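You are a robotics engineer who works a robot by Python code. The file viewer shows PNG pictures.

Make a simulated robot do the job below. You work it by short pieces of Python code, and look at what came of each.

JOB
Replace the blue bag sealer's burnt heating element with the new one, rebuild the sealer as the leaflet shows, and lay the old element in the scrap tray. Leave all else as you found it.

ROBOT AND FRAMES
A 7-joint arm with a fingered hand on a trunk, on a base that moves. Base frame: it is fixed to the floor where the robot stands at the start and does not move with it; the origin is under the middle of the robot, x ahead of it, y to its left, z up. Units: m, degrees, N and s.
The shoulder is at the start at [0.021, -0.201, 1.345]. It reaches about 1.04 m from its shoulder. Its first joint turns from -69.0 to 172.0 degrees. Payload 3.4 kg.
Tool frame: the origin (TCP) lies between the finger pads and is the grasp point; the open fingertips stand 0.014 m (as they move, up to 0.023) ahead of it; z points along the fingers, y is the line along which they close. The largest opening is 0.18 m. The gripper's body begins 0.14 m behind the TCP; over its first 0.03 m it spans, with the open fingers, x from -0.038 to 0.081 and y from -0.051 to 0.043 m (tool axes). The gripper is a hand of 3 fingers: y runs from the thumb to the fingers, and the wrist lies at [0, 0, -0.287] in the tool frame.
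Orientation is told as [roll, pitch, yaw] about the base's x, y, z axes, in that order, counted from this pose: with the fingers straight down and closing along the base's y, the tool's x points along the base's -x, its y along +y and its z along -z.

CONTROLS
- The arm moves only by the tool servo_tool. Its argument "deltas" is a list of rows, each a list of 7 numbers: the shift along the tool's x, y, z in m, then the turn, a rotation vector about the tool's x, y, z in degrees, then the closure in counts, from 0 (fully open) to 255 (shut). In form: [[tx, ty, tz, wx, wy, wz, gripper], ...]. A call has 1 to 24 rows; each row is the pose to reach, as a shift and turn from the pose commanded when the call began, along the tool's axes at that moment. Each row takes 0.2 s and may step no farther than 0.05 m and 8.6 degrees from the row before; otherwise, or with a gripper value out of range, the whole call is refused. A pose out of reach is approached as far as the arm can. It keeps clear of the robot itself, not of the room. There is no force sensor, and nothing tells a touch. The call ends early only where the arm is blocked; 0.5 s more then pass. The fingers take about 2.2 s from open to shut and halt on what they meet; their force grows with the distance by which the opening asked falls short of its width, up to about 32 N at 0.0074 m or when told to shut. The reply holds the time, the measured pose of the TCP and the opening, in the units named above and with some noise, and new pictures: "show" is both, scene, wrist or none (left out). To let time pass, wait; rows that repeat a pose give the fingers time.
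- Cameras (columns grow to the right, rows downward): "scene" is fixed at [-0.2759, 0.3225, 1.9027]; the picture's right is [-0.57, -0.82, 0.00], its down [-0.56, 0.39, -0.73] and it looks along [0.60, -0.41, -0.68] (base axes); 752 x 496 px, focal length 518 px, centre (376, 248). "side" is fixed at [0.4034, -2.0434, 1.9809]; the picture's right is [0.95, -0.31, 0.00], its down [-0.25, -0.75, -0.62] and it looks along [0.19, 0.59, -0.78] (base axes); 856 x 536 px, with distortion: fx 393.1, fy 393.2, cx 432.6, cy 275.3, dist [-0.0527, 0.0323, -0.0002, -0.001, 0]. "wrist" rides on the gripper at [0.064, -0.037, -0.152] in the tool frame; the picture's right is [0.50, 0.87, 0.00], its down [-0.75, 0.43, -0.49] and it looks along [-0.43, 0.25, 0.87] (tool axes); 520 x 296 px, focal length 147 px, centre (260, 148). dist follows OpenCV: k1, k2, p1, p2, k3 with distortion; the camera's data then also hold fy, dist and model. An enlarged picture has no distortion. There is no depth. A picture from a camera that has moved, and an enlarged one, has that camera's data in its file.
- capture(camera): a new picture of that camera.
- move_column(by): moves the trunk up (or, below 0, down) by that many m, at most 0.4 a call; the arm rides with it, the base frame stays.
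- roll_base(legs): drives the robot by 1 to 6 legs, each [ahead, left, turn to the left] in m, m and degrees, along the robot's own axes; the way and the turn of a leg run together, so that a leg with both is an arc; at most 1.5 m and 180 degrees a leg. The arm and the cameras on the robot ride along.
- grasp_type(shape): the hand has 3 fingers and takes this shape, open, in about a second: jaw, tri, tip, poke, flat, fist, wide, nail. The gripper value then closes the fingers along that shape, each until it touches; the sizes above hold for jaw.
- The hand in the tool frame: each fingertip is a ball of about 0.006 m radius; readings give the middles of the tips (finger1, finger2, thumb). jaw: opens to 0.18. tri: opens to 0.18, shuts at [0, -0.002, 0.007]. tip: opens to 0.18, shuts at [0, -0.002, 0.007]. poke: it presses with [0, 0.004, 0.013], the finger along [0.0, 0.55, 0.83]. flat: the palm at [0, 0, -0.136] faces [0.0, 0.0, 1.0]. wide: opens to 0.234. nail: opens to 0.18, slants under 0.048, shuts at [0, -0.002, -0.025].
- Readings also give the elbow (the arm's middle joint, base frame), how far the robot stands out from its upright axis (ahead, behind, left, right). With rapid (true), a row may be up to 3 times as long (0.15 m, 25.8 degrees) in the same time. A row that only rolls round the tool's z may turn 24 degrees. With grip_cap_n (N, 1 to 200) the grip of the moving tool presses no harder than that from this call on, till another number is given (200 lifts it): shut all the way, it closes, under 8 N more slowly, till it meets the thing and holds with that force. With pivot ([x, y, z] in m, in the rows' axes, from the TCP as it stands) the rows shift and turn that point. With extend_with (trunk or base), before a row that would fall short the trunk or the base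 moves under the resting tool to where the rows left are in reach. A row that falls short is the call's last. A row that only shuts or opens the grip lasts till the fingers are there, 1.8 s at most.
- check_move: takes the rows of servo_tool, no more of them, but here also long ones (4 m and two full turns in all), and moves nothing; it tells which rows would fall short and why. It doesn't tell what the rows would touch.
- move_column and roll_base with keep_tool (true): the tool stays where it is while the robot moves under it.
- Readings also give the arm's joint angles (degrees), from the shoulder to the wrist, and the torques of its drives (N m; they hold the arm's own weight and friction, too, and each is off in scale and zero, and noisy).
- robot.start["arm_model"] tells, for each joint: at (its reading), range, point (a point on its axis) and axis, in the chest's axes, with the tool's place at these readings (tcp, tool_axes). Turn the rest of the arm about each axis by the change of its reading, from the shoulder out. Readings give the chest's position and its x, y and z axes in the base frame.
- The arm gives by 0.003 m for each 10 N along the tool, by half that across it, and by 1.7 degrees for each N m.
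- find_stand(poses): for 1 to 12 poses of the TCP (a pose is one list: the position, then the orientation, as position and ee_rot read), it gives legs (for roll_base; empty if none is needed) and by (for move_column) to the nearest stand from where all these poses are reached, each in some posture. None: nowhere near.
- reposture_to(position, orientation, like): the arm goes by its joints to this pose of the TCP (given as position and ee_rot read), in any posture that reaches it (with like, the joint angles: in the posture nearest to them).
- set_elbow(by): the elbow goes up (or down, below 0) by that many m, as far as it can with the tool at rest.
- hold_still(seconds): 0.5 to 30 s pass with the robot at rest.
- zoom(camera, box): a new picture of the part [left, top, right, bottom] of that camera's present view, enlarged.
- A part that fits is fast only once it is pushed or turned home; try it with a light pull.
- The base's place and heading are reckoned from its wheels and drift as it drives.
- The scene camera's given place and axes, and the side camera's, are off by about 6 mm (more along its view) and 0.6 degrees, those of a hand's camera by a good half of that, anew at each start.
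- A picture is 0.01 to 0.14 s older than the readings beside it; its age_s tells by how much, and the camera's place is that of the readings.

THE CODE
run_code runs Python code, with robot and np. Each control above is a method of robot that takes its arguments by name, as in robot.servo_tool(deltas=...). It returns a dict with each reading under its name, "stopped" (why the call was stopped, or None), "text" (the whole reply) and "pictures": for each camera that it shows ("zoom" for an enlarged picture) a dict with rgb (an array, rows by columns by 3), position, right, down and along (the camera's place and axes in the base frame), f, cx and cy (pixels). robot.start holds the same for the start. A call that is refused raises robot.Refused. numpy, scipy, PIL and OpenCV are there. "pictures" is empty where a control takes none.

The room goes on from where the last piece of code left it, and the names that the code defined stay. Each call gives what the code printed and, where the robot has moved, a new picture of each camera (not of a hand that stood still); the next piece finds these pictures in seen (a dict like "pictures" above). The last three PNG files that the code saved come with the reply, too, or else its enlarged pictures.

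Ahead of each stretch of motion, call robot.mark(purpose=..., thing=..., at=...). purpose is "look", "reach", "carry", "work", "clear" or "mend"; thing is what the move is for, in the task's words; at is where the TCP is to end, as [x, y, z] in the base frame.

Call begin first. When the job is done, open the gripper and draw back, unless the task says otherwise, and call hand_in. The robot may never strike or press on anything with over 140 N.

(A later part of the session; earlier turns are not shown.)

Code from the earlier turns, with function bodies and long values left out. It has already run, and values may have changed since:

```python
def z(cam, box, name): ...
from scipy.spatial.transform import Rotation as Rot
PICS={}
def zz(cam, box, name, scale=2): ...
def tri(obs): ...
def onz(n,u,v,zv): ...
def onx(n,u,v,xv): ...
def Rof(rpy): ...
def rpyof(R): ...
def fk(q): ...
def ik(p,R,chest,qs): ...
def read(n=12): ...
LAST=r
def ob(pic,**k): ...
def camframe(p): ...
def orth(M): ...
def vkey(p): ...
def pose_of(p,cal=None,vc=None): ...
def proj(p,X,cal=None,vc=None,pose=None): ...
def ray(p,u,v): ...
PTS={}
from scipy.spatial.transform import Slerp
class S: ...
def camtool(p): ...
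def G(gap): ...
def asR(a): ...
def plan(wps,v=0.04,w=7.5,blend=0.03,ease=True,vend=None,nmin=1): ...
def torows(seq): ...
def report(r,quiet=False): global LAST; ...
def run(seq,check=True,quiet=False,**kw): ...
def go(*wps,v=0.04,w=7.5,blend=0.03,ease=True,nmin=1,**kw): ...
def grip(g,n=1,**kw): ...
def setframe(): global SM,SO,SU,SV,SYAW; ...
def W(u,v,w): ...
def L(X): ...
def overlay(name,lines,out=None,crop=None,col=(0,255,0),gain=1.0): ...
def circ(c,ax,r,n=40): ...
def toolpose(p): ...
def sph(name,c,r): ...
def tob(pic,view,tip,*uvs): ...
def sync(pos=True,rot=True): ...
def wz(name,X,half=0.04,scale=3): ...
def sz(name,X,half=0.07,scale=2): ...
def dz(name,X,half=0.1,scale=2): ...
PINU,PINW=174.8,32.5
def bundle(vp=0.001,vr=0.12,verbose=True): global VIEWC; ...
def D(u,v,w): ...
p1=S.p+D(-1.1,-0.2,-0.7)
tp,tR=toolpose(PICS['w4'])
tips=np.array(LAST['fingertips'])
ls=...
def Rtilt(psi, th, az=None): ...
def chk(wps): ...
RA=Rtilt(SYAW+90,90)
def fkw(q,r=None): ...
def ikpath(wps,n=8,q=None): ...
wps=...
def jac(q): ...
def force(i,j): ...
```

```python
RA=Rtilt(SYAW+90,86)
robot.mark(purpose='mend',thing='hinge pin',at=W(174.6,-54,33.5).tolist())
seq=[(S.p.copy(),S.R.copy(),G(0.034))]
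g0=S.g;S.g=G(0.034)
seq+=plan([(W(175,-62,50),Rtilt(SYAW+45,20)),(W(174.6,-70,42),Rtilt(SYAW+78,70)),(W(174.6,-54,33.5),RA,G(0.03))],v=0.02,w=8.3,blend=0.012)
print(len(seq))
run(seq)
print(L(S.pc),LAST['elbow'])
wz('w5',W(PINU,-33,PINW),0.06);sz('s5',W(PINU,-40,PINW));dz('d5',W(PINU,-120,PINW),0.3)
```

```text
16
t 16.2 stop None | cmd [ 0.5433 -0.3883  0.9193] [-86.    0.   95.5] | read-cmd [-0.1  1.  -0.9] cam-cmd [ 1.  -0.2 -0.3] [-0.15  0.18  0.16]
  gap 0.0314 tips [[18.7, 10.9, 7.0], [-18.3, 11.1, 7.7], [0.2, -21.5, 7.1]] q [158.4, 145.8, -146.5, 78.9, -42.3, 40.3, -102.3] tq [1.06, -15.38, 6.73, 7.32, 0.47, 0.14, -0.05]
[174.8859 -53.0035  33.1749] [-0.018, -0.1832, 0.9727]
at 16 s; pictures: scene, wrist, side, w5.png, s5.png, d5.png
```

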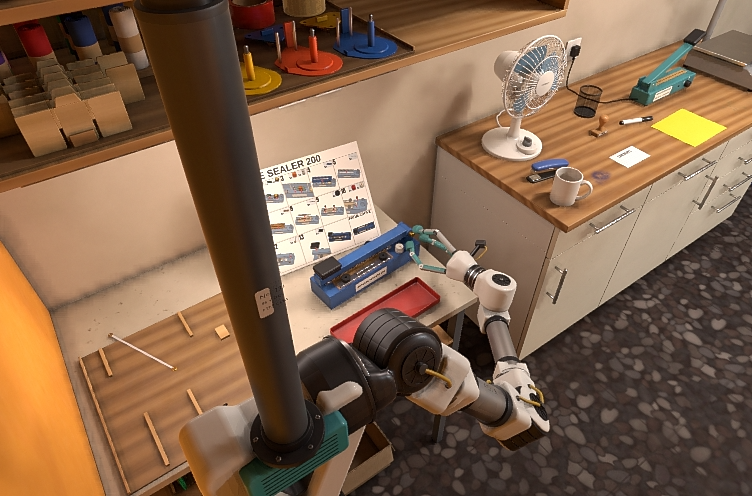

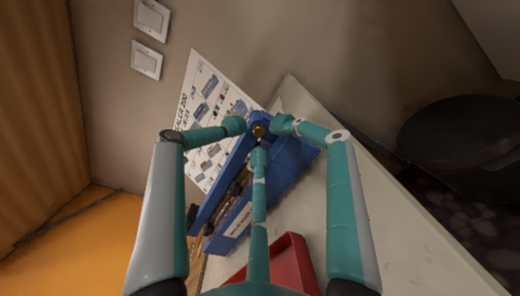

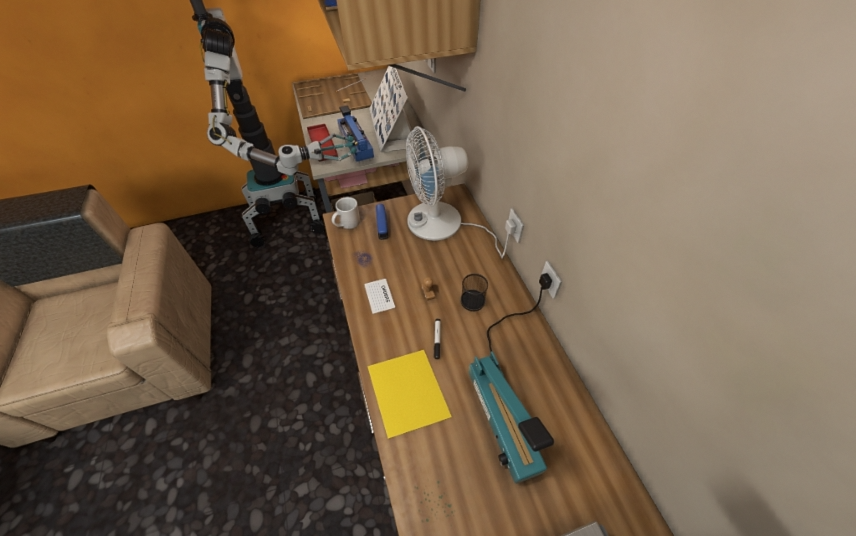

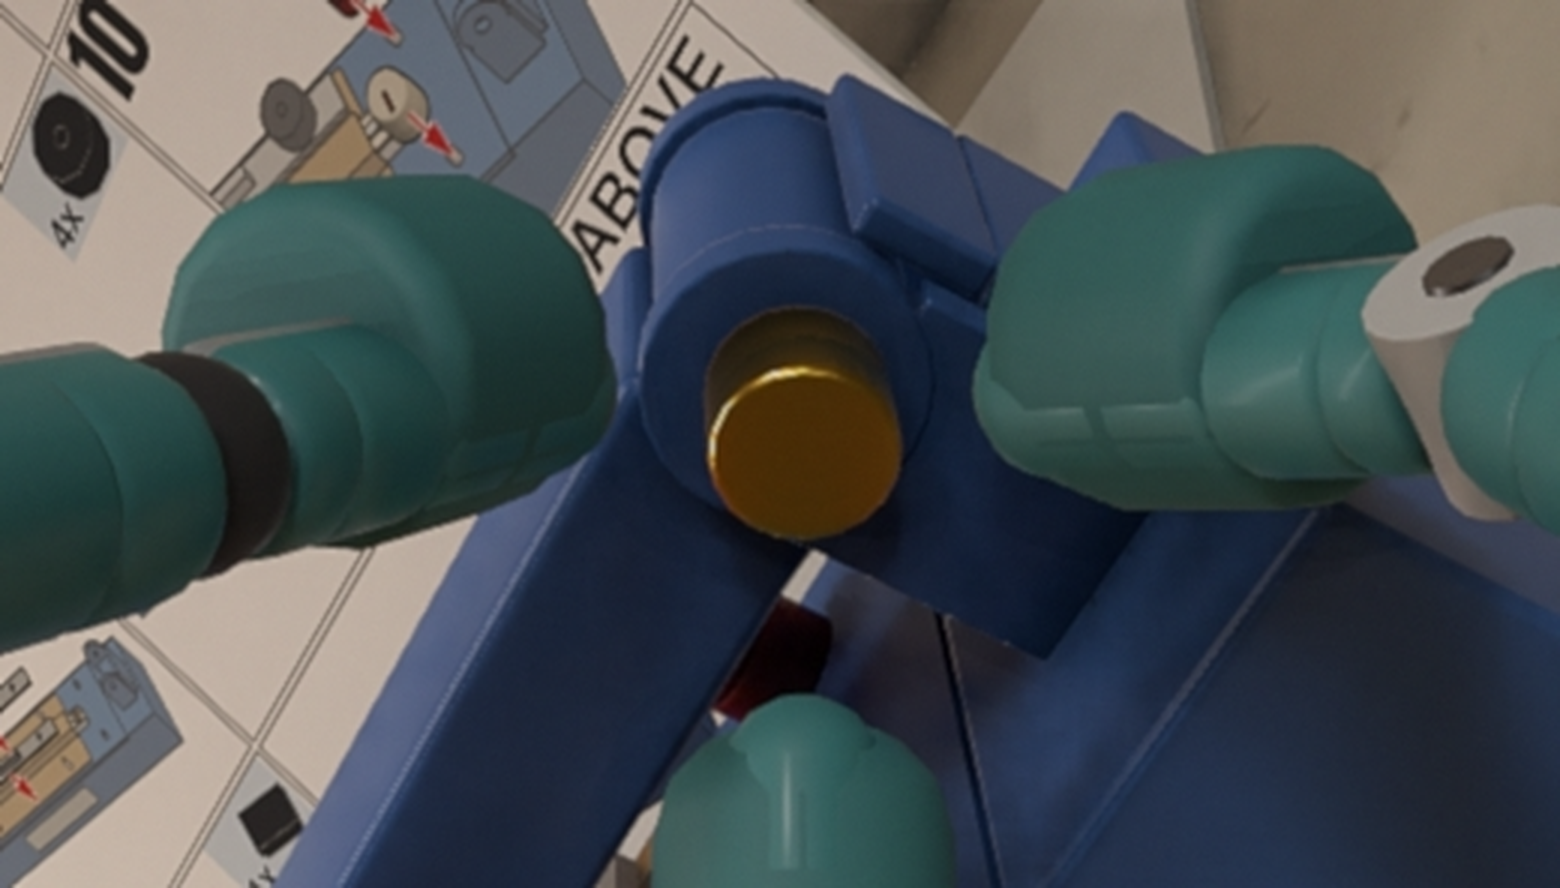

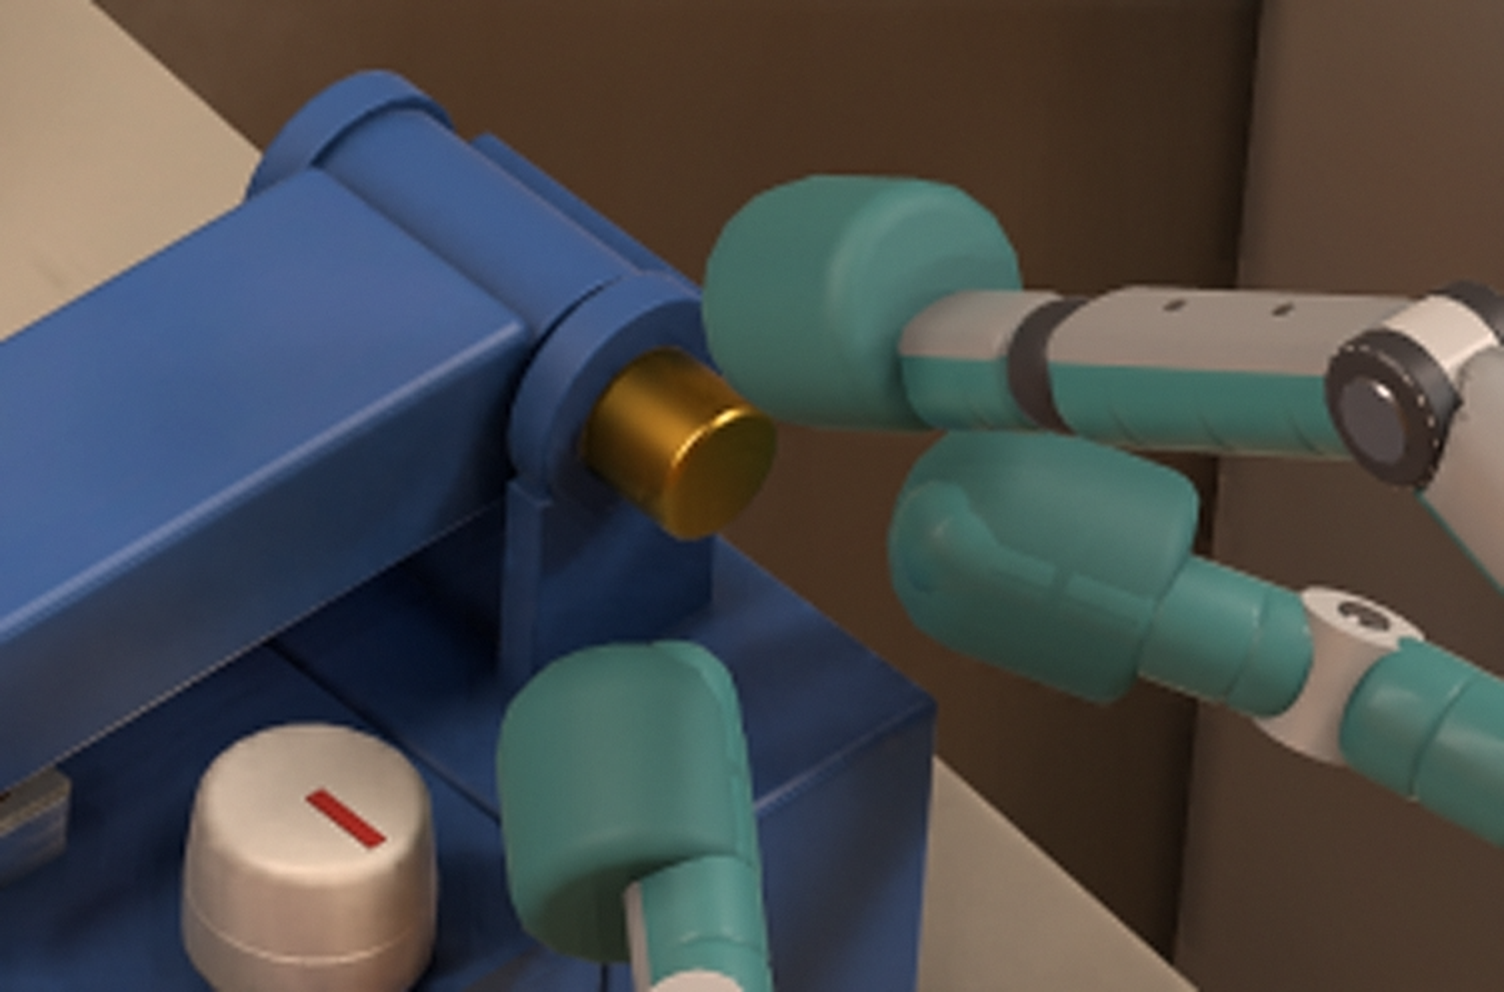

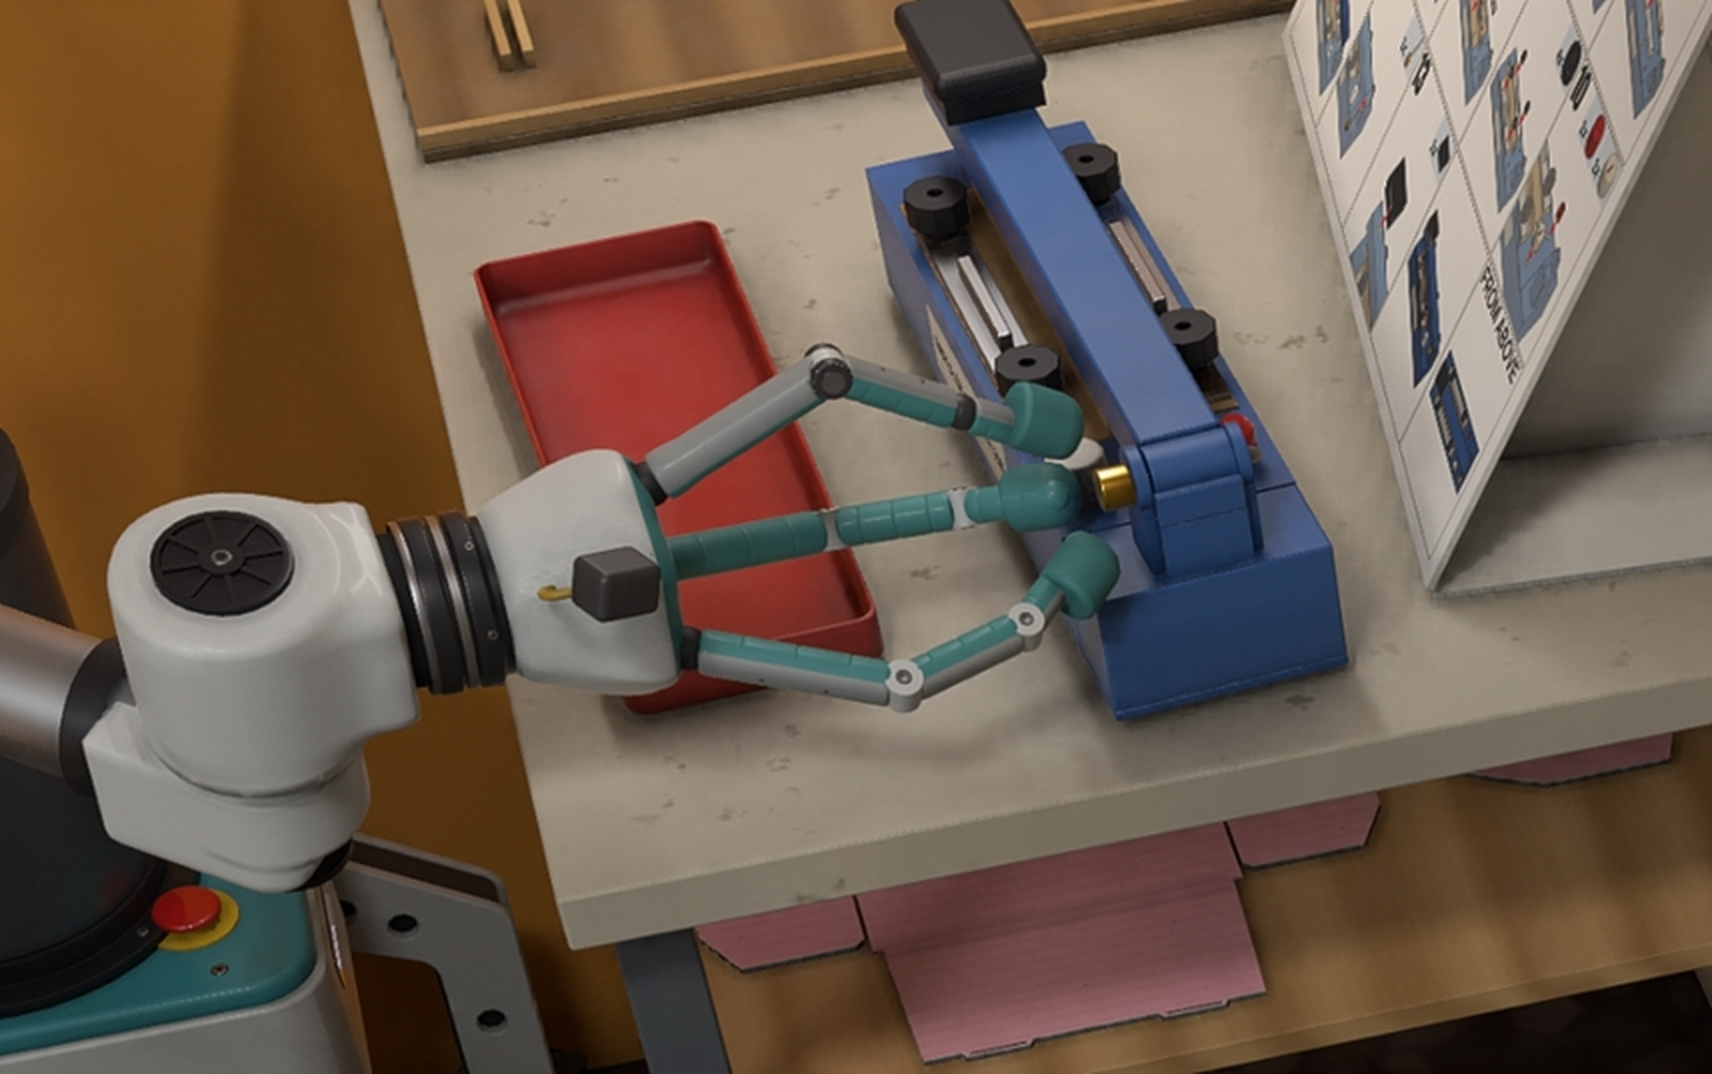

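```python
zz('wrist',[170,150,290,270],'w5b',3)
zz('wrist',[180,175,260,260],'w5c',3)
for n in ('w5b','w5c'): overlay(n,[PTS[k] for k in PTS if PTS[k][1]<0],out=n,gain=1.5)
tp,tR=toolpose(PICS['w5']);tips=np.array(LAST['fingertips'])
ls=[circ(W(174.6,-33.4,32.4),SV,.007),circ(W(174.6,-21.4,32.4),SV,.007),circ(W(174.6,-20.5,32.4),SV,.0125),PTS['seamt'],PTS['cFRt']]
overlay('w5',ls+[sph('w5',tp+tR@t,.0063) for t in tips],gain=1.5)
```

```text
at 16 s; pictures: w5b.png, w5c.png, w5_o.png
```

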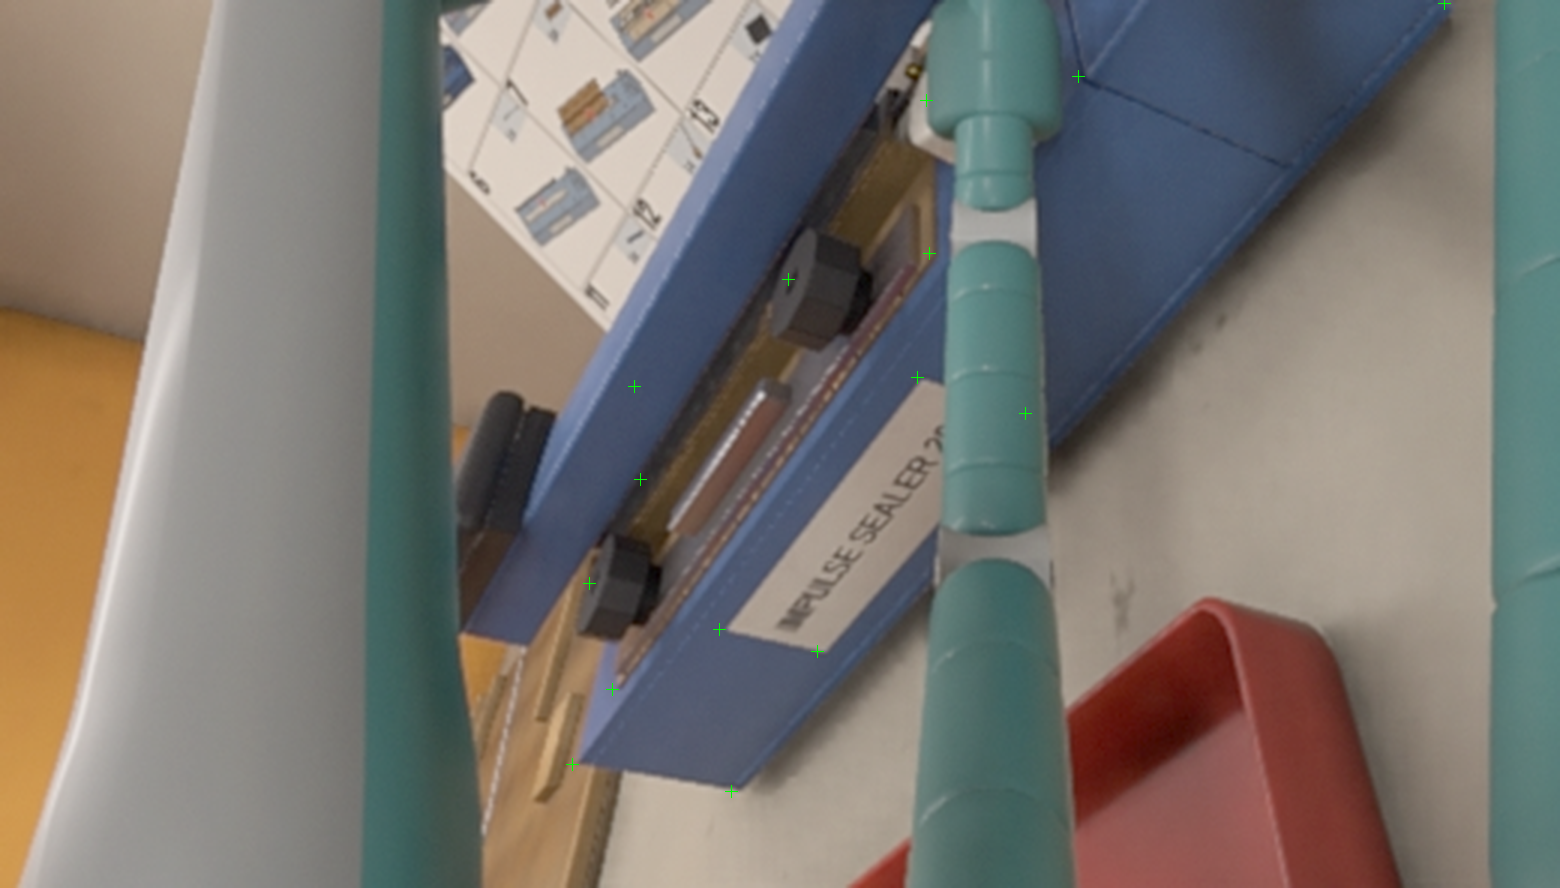

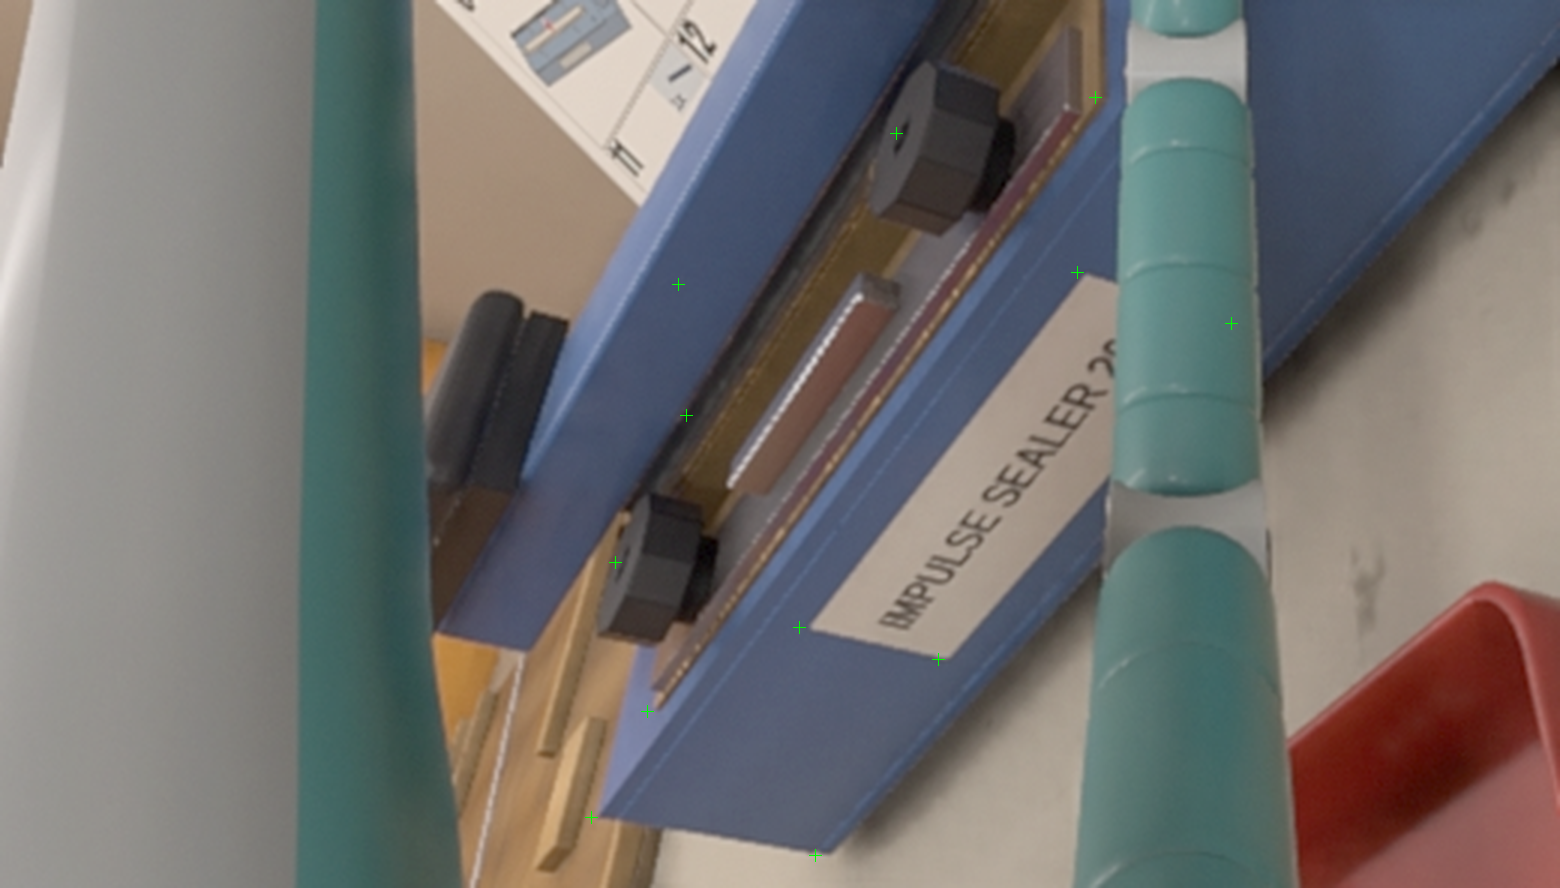

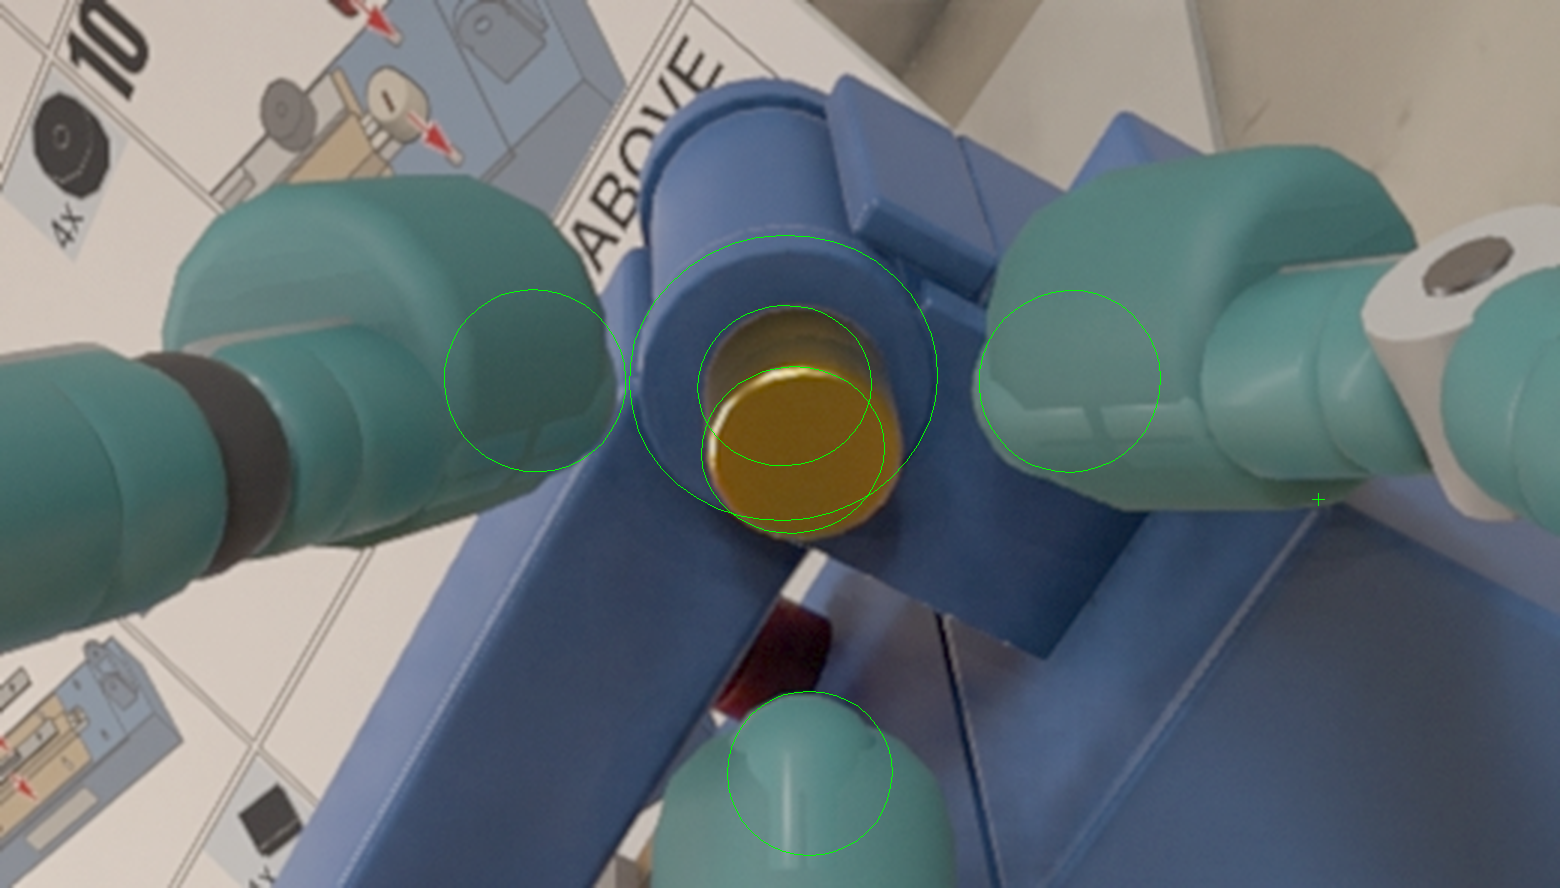

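```python
ob('w5',pinend=(805,454),cFRt=(1326,500))
ob('w5b',seamt=(1086,80),cFRb=(1452,12),labRt=(925,378),labLt=(727,629),labLb=(825,652),cFLt=(579,764),cFLb=(742,788))
ob('w5c',nFR=(901,137),nFL=(622,565),labRt=(1087,273),labLt=(809,627),labLb=(948,659),covFL=(654,708),covFR=(1101,99),cFLt=(599,816),cFLb=(829,853))
tob('w5','w5',tips[2],(616,385),(598,437))
tob('w5','w5',tips[0],(974,390),(992,445))
tob('w5','w5',tips[1],(803,694),(750,714),(855,714))
bundle();setframe();print(SO,SYAW)
for n in PTS:
    if PTS[n][1]<0: print(n,PTS[n],L(PTS[n]).round(1))
tp,tR=toolpose(PICS['w5']);print(tp,L(tp),L(S.p),np.degrees(Rot.from_matrix(tR@S.R.T).as_rotvec()),[L(tp+tR@t).round(1) for t in tips])
```

```text
rms px 0.98 outl []
tips mm [ 0.4  0.5  0.6 -0.4 -0.4  0.6  0.6  0.2  0.2  0.   0.1  0.5  0.3  0.4  0.1 -0.4 -0.3 -0.2 -0.2 -0.5  0.2  0.2  0.  -0.1 -0.1 -0.3 -0.3 -0.5  0.8 -0.3 -0.5
 -0.4  0.2  0.5 -0.1  0.1 -0.4]
scene [-0.4  2.6 -1.4] [-0.16  0.13  0.13] sd [4.5 5.5 4.7]
side [-2.7 -2.7 -0.5] [-0.11  0.16 -0.23] sd [4.8 4.7 6.9]
wrist [ 1.4 -0.1 -2.6] [-0.19  0.07  0.29] sd [0.5 0.5 0.7]
views [[-0.5, -0.2, 0.1, 0.0, 0.03, -0.07], [0.2, 0.3, 0.5, 0.02, -0.03, 0.04], [1.0, -0.2, -0.3, 0.04, -0.04, 0.01], [-0.6, 0.0, -0.3, -0.04, 0.05, 0.02]]
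pt sd [0.78 0.89 0.85]
[ 0.5801 -0.2094  0.8856] 5.438542691739438
nFL [ 0.5436 -0.1477  0.9064] [-64.9 -30.5  20.9]
nFR [ 0.5559 -0.2769  0.9064] [ 64.9 -30.5  20.9]
cFLt [ 0.523  -0.0846  0.8852] [-129.6  -45.1   -0.4]
cBLt [ 0.6137 -0.0761  0.8853] [-129.5   46.1   -0.2]
cFLb [ 0.5235 -0.0853  0.835 ] [-128.9  -44.6  -50.5]
labLt [ 0.5306 -0.1688  0.874 ] [-45.1 -45.5 -11.5]
labLb [ 0.5304 -0.1691  0.846 ] [-44.9 -45.7 -39.6]
labRt [ 0.5411 -0.2785  0.8738] [ 65.1 -45.4 -11.7]
labRb [ 0.5407 -0.2784  0.8461] [ 64.9 -45.7 -39.5]
covFL [ 0.531  -0.119   0.8869] [-94.7 -40.3   1.4]
covFR [ 0.5487 -0.3075  0.8871] [ 94.7 -40.5   1.5]
cFRt [ 0.5539 -0.4068  0.8859] [194.  -44.8   0.4]
cFRb [ 0.554  -0.4069  0.835 ] [194.1 -44.7 -50.6]
seamt [ 0.5493 -0.3634  0.886 ] [150.4 -45.3   0.4]
dialm [ 0.5573 -0.3379  0.9042] [125.8 -34.8  18.6]
pinend [ 0.5635 -0.3865  0.918 ] [174.7 -33.3  32.4]
nBL [ 0.6043 -0.1459  0.9092] [-60.9  30.1  23.7]
[ 0.5445 -0.3881  0.9196] [174.5435 -52.4048  34.0121] [174.6346 -53.6102  33.7194] [-0.1269  0.1445  0.2015] [array([193.2, -46.1,  22.7]), array([156.2, -45.6,  22.3]), array([174.7, -43.8,  54.9])]
at 16 s; pictures: none, as the robot has not moved
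```

```python
tgt=W(174.7,-35.9,32.6)
robot.mark(purpose='reach',thing='hinge pin',at=tgt.tolist())
seq=plan([(tgt,RA,G(0.024))],v=0.008)
seq+=[(tgt,RA,G(0.024)),(tgt,RA,255)]
run(seq,grip_cap_n=14)
print(L(S.pc),force(-2,-1))
wz('w6',W(PINU,-33,PINW),0.05);sz('s6',W(PINU,-40,PINW))
tp,tR=toolpose(PICS['w6']);tips=np.array(LAST['fingertips']);print([L(tp+tR@t).round(1) for t in tips])
```

```text
t 18.3 stop None | cmd [ 0.5609 -0.3867  0.9182] [-86.    0.   95.5] | read-cmd [-0.4  2.8  0.2] cam-cmd [-0.   0.3  0.6] [-0.14  0.13  0.19]
  gap 0.0099 tips [[11.6, 5.4, 6.8], [-8.7, 4.9, 7.1], [-0.8, -12.4, 7.1]] q [162.0, 146.4, -146.6, 77.3, -46.5, 40.9, -100.1] tq [1.39, -15.48, 5.24, 6.19, 0.22, -0.02, -0.1]
[174.4309 -35.8869  33.224 ] (array([ 0.7,  2.8, -2.1]), array([ 0.37, -0.47, -0.46, -0.44,  0.16,  0.13, -0.05]))
[array([186. , -29.4,  27.4]), array([165.7, -29.2,  27.8]), array([173.6, -27.9,  45.1])]
at 18 s; pictures: scene, wrist, side, w6.png, s6.png
```

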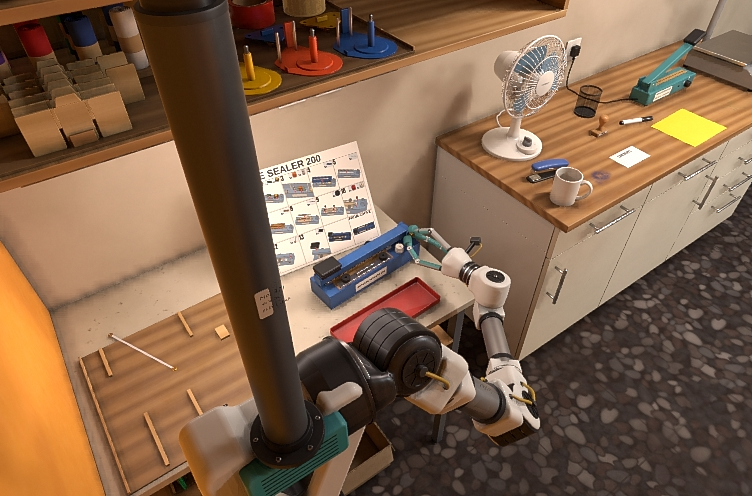

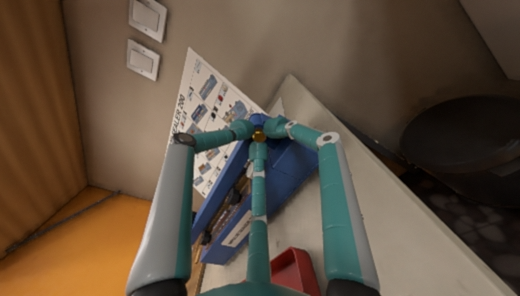

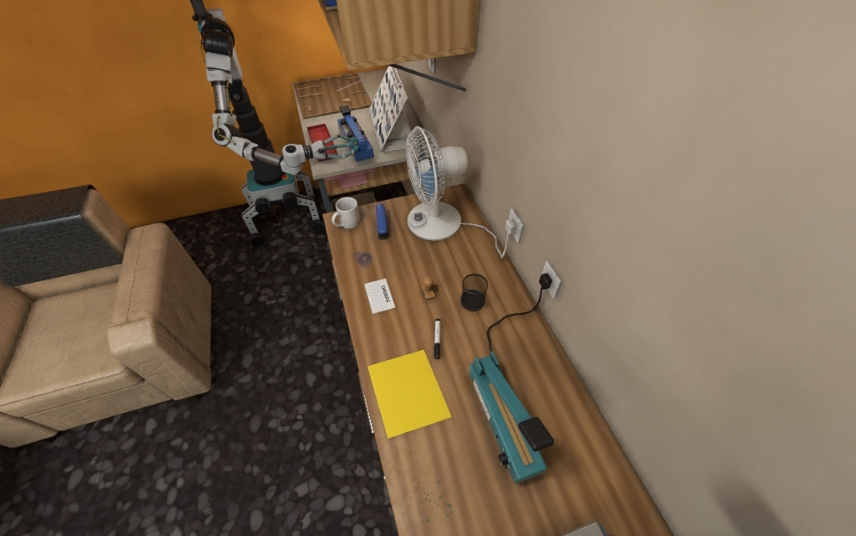

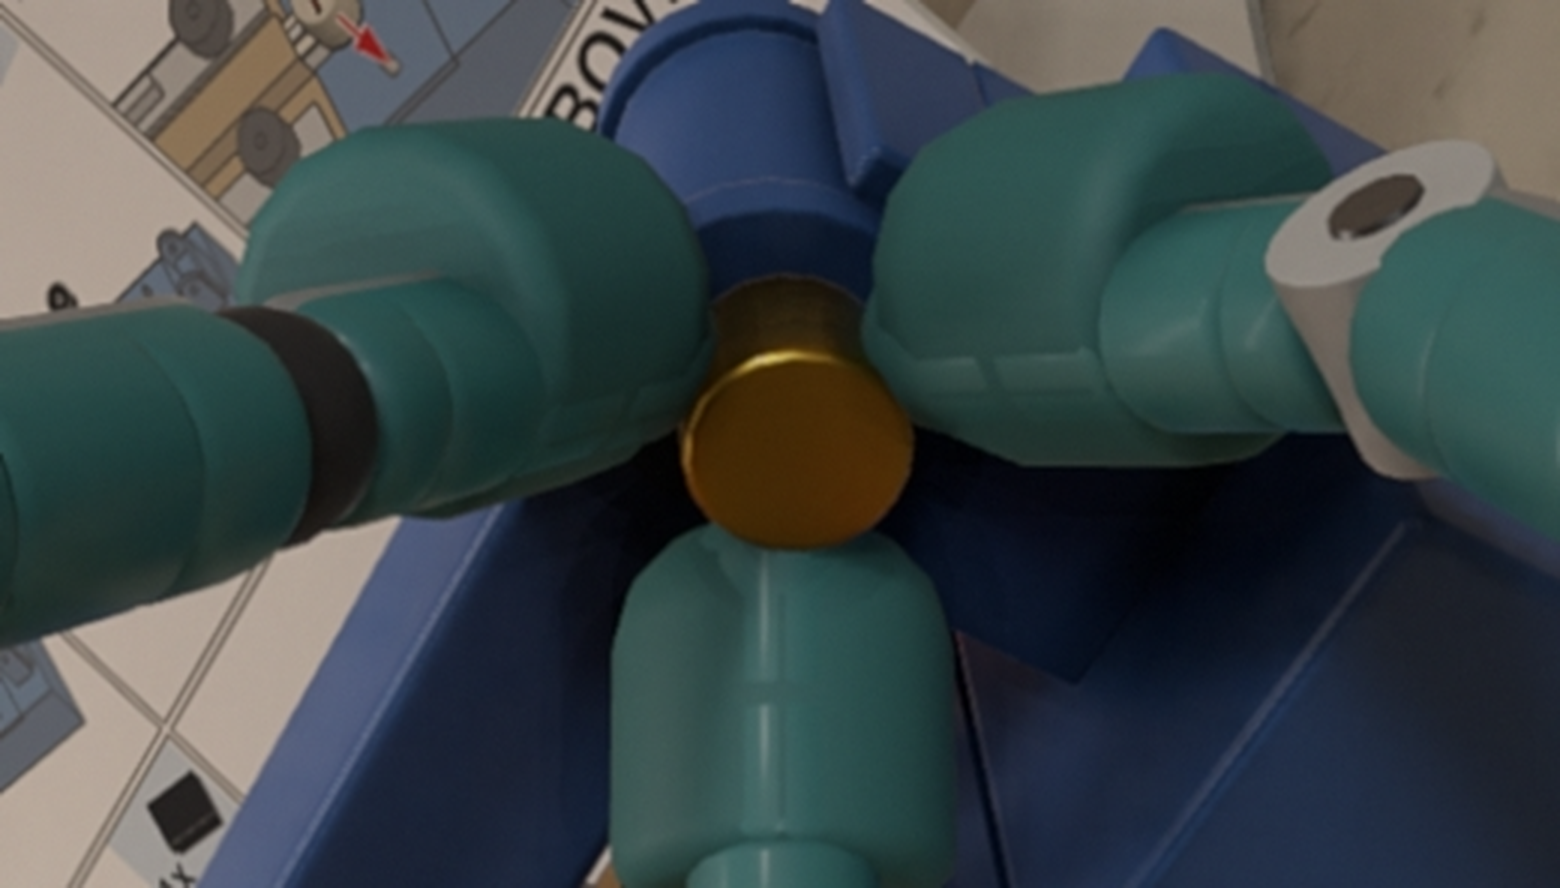

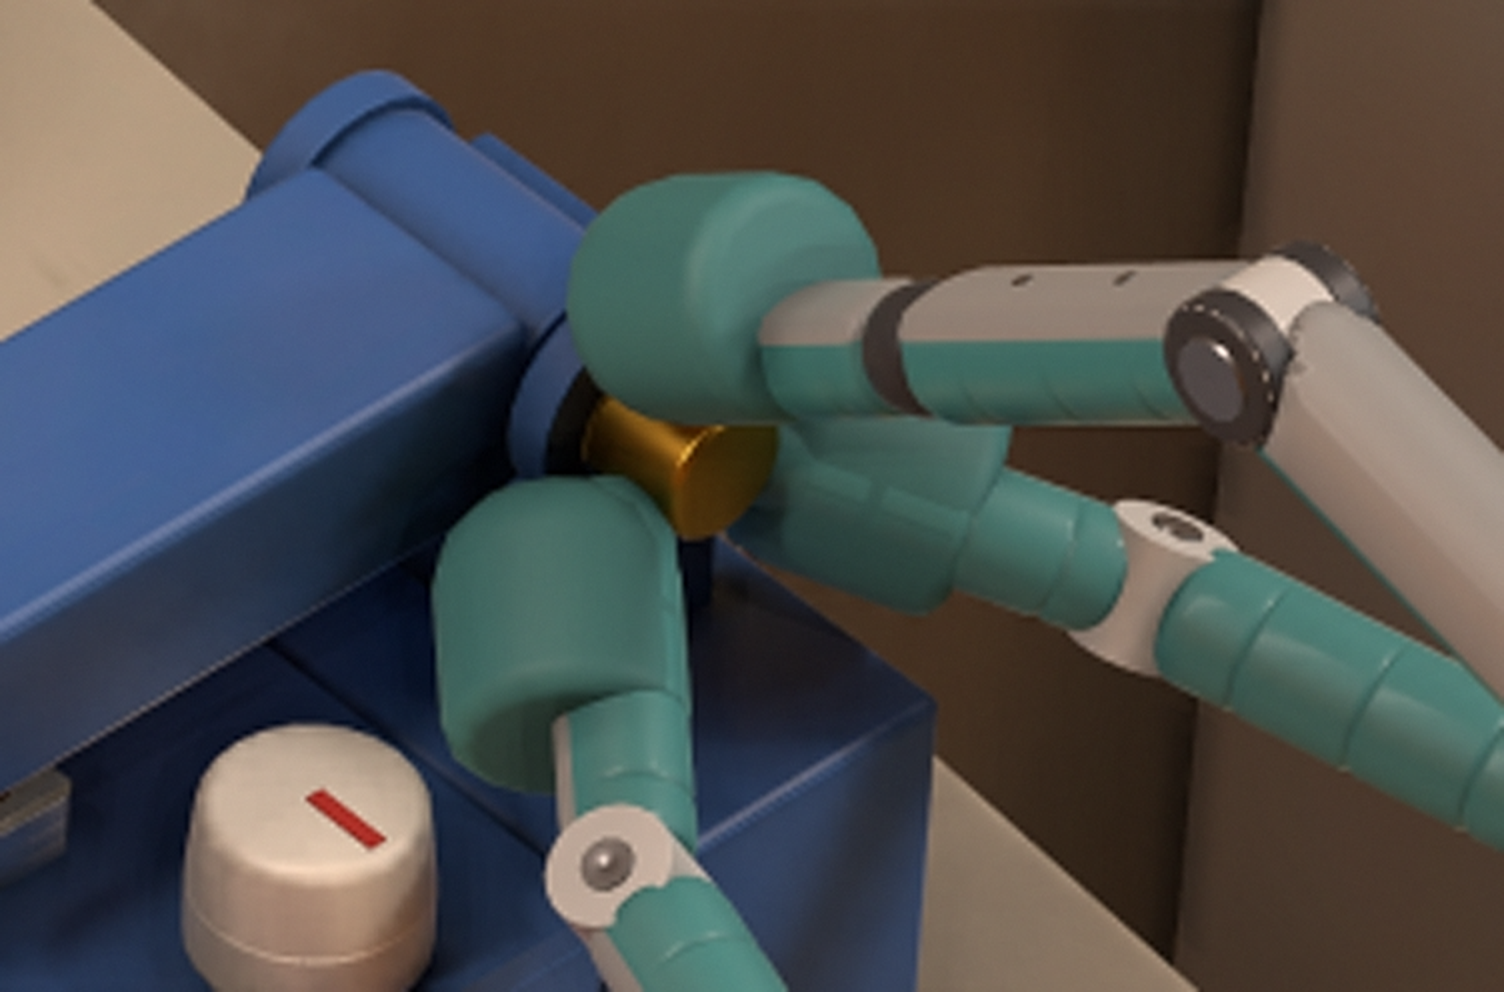

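```python
PIN_GRASP=(S.p.copy(),S.R.copy())
tgt=S.p+D(0,-12,0)
robot.mark(purpose='work',thing='hinge pin',at=tgt.tolist())
go((tgt,),v=0.003,ease=False)
print(L(S.pc),force(-2,-1))
wz('w7',W(PINU,-33,PINW),0.05);sz('s7',W(PINU,-40,PINW))
```

```text
t 20.4 stop None | cmd [ 0.549  -0.3878  0.9182] [-86.    0.   95.5] | read-cmd [0.6 2.4 0.4] cam-cmd [ 0.3  0.2 -0.3] [-0.08  0.22  0.21]
  gap 0.0112 tips [[10.3, 5.7, 6.7], [-8.7, 4.9, 7.1], [0.7, -10.6, 6.4]] q [159.7, 146.0, -146.6, 78.2, -43.7, 40.5, -101.6] tq [1.73, -15.96, 5.96, 6.39, 0.47, 0.05, -0.1]
[174.5274 -47.5591  32.2576] (array([ 0.1, -1. ,  1.2]), array([ 0.12, -0.13,  0.01, -0.11,  0.  ,  0.04, -0.  ]))
at 20 s; pictures: scene, wrist, side, w7.png, s7.png
```

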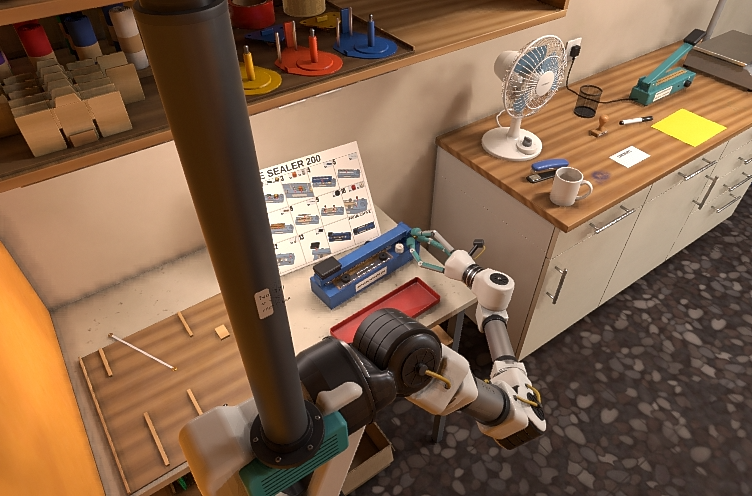

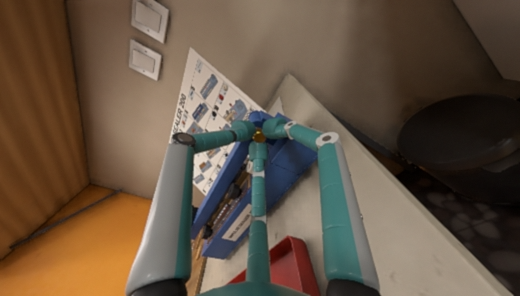

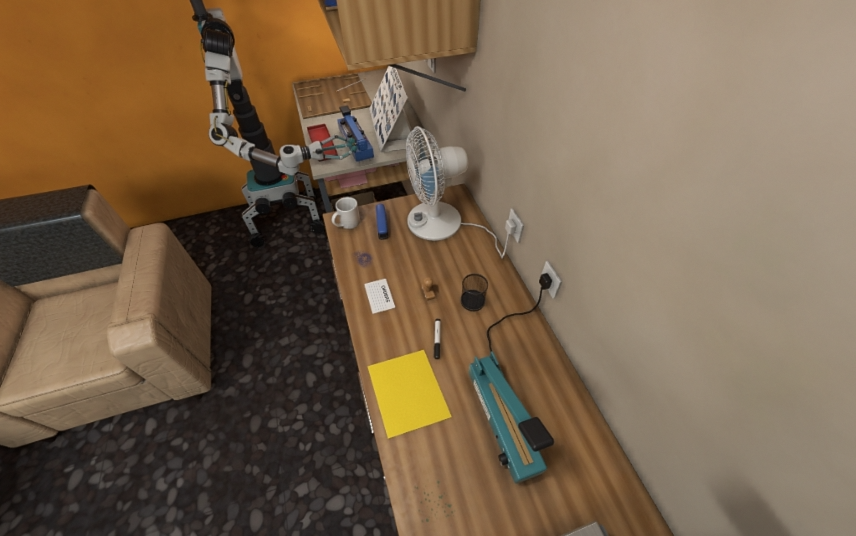

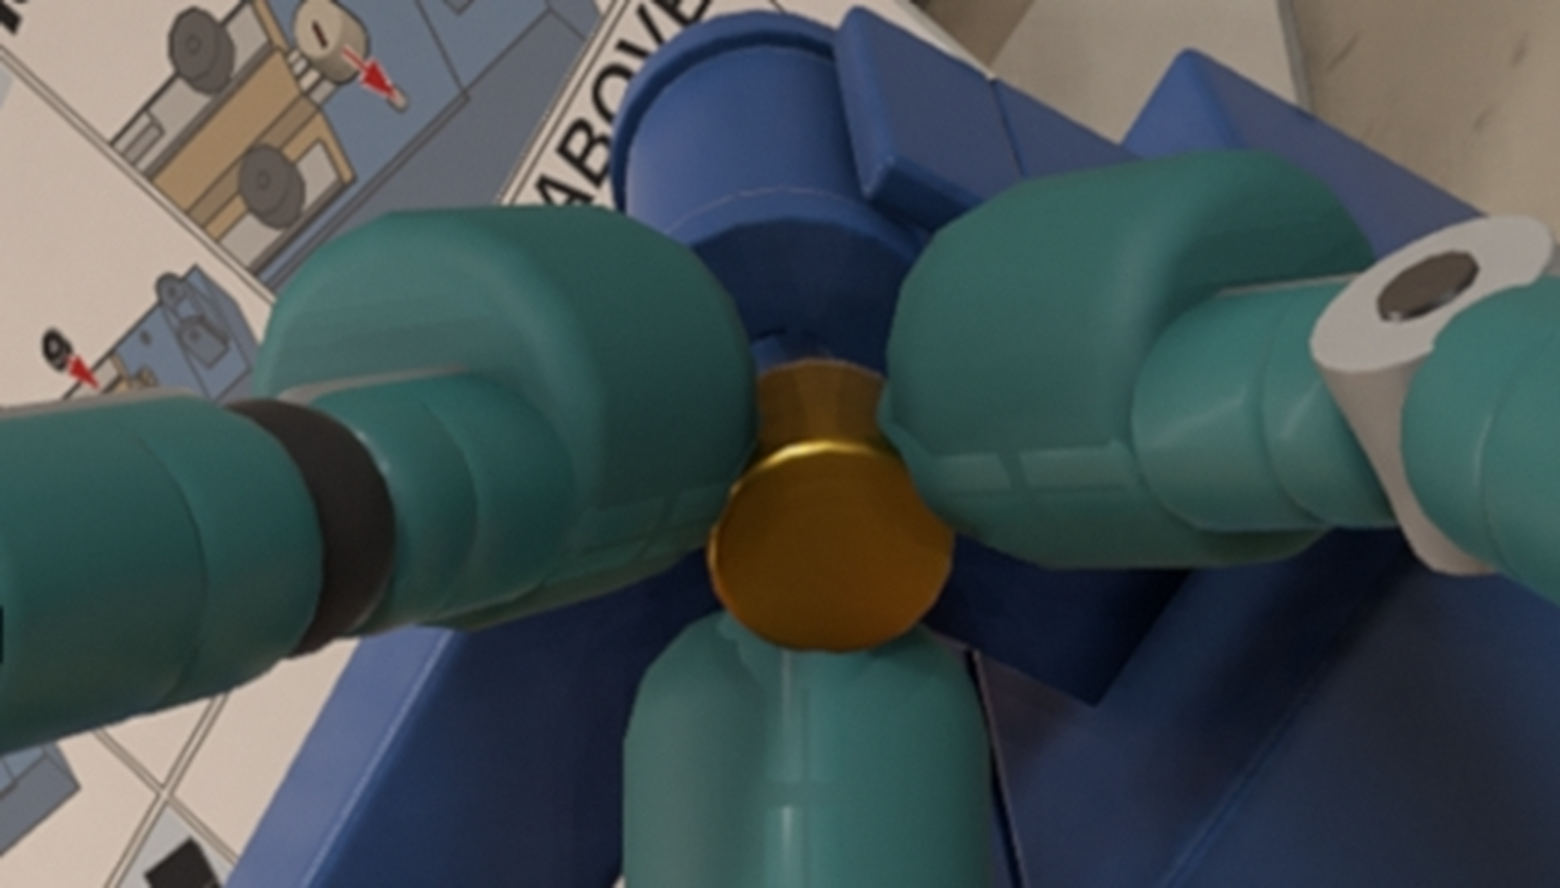

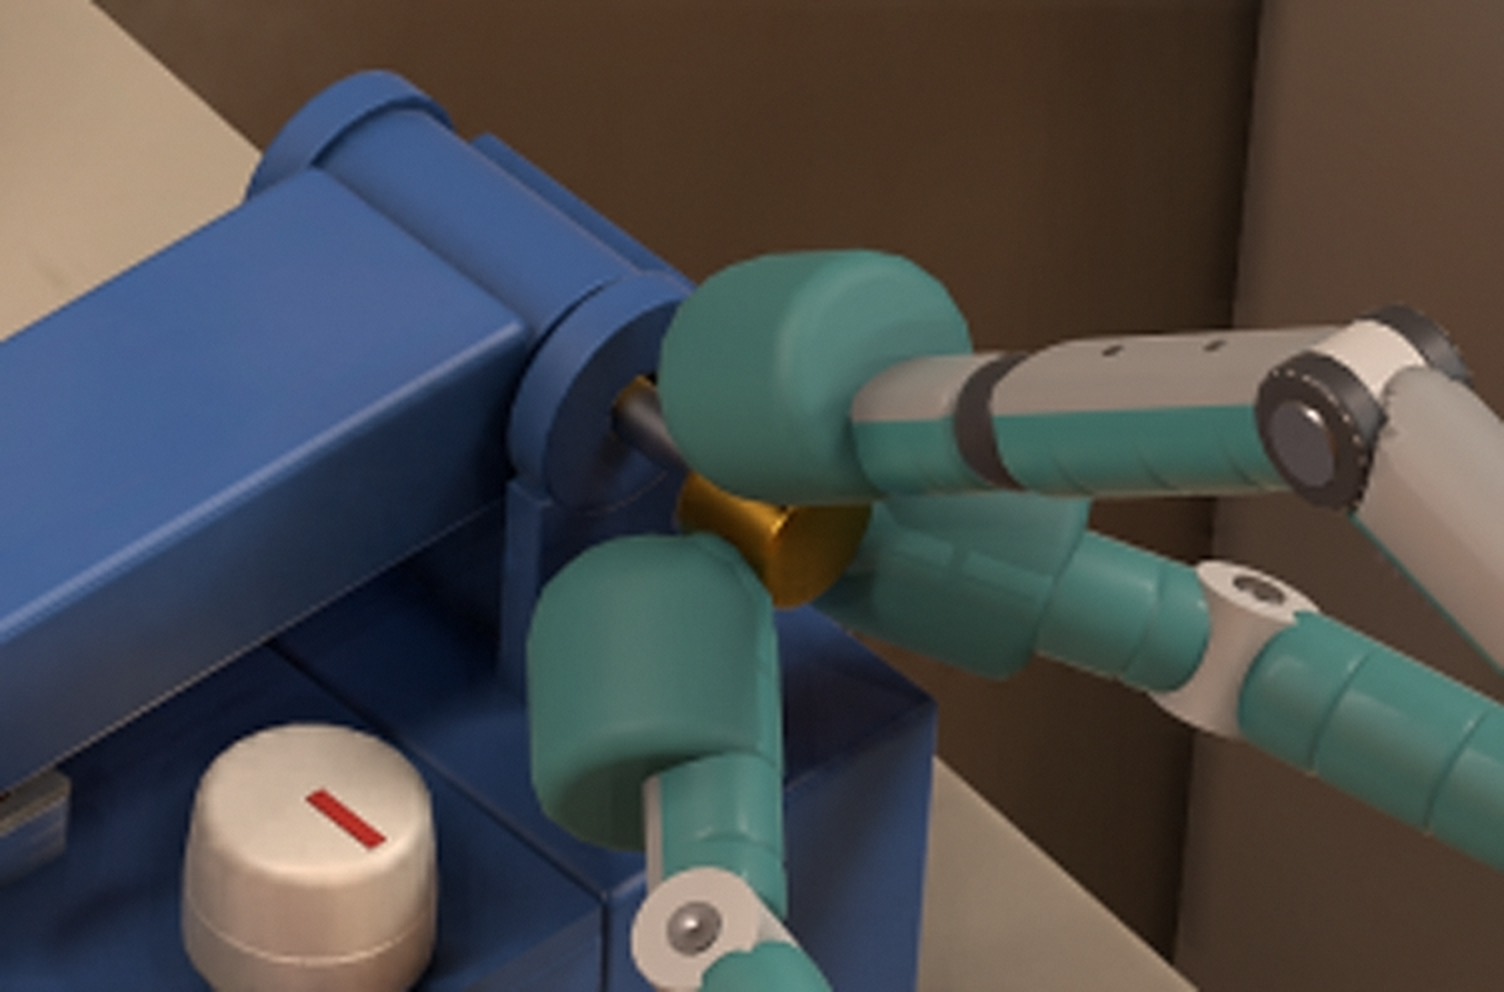

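```python
tgt=S.p+D(0,-48,0)
robot.mark(purpose='work',thing='hinge pin',at=tgt.tolist())
go((tgt,),v=0.012)
print(L(S.pc))
wz('w8',W(PINU,-65,PINW),0.05);sz('s8',W(PINU,-55,PINW));dz('d8',W(PINU,-50,PINW),0.08)
```

```text
t 22.2 stop None | cmd [ 0.5012 -0.3924  0.9182] [-86.    0.   95.5] | read-cmd [1.3 1.1 1.3] cam-cmd [1.2 0.8 0.9] [-0.05  0.3   0.3 ]
  gap 0.0112 tips [[9.8, 4.8, 7.1], [-8.7, 4.9, 7.1], [0.7, -10.6, 6.4]] q [150.8, 145.6, -145.0, 81.9, -34.8, 40.5, -106.8] tq [-1.07, -15.19, 6.91, 6.65, 0.61, 0.21, -0.12]
[174.0118 -94.6102  33.5194]
at 22 s; pictures: scene, wrist, side, w8.png, s8.png, d8.png
```

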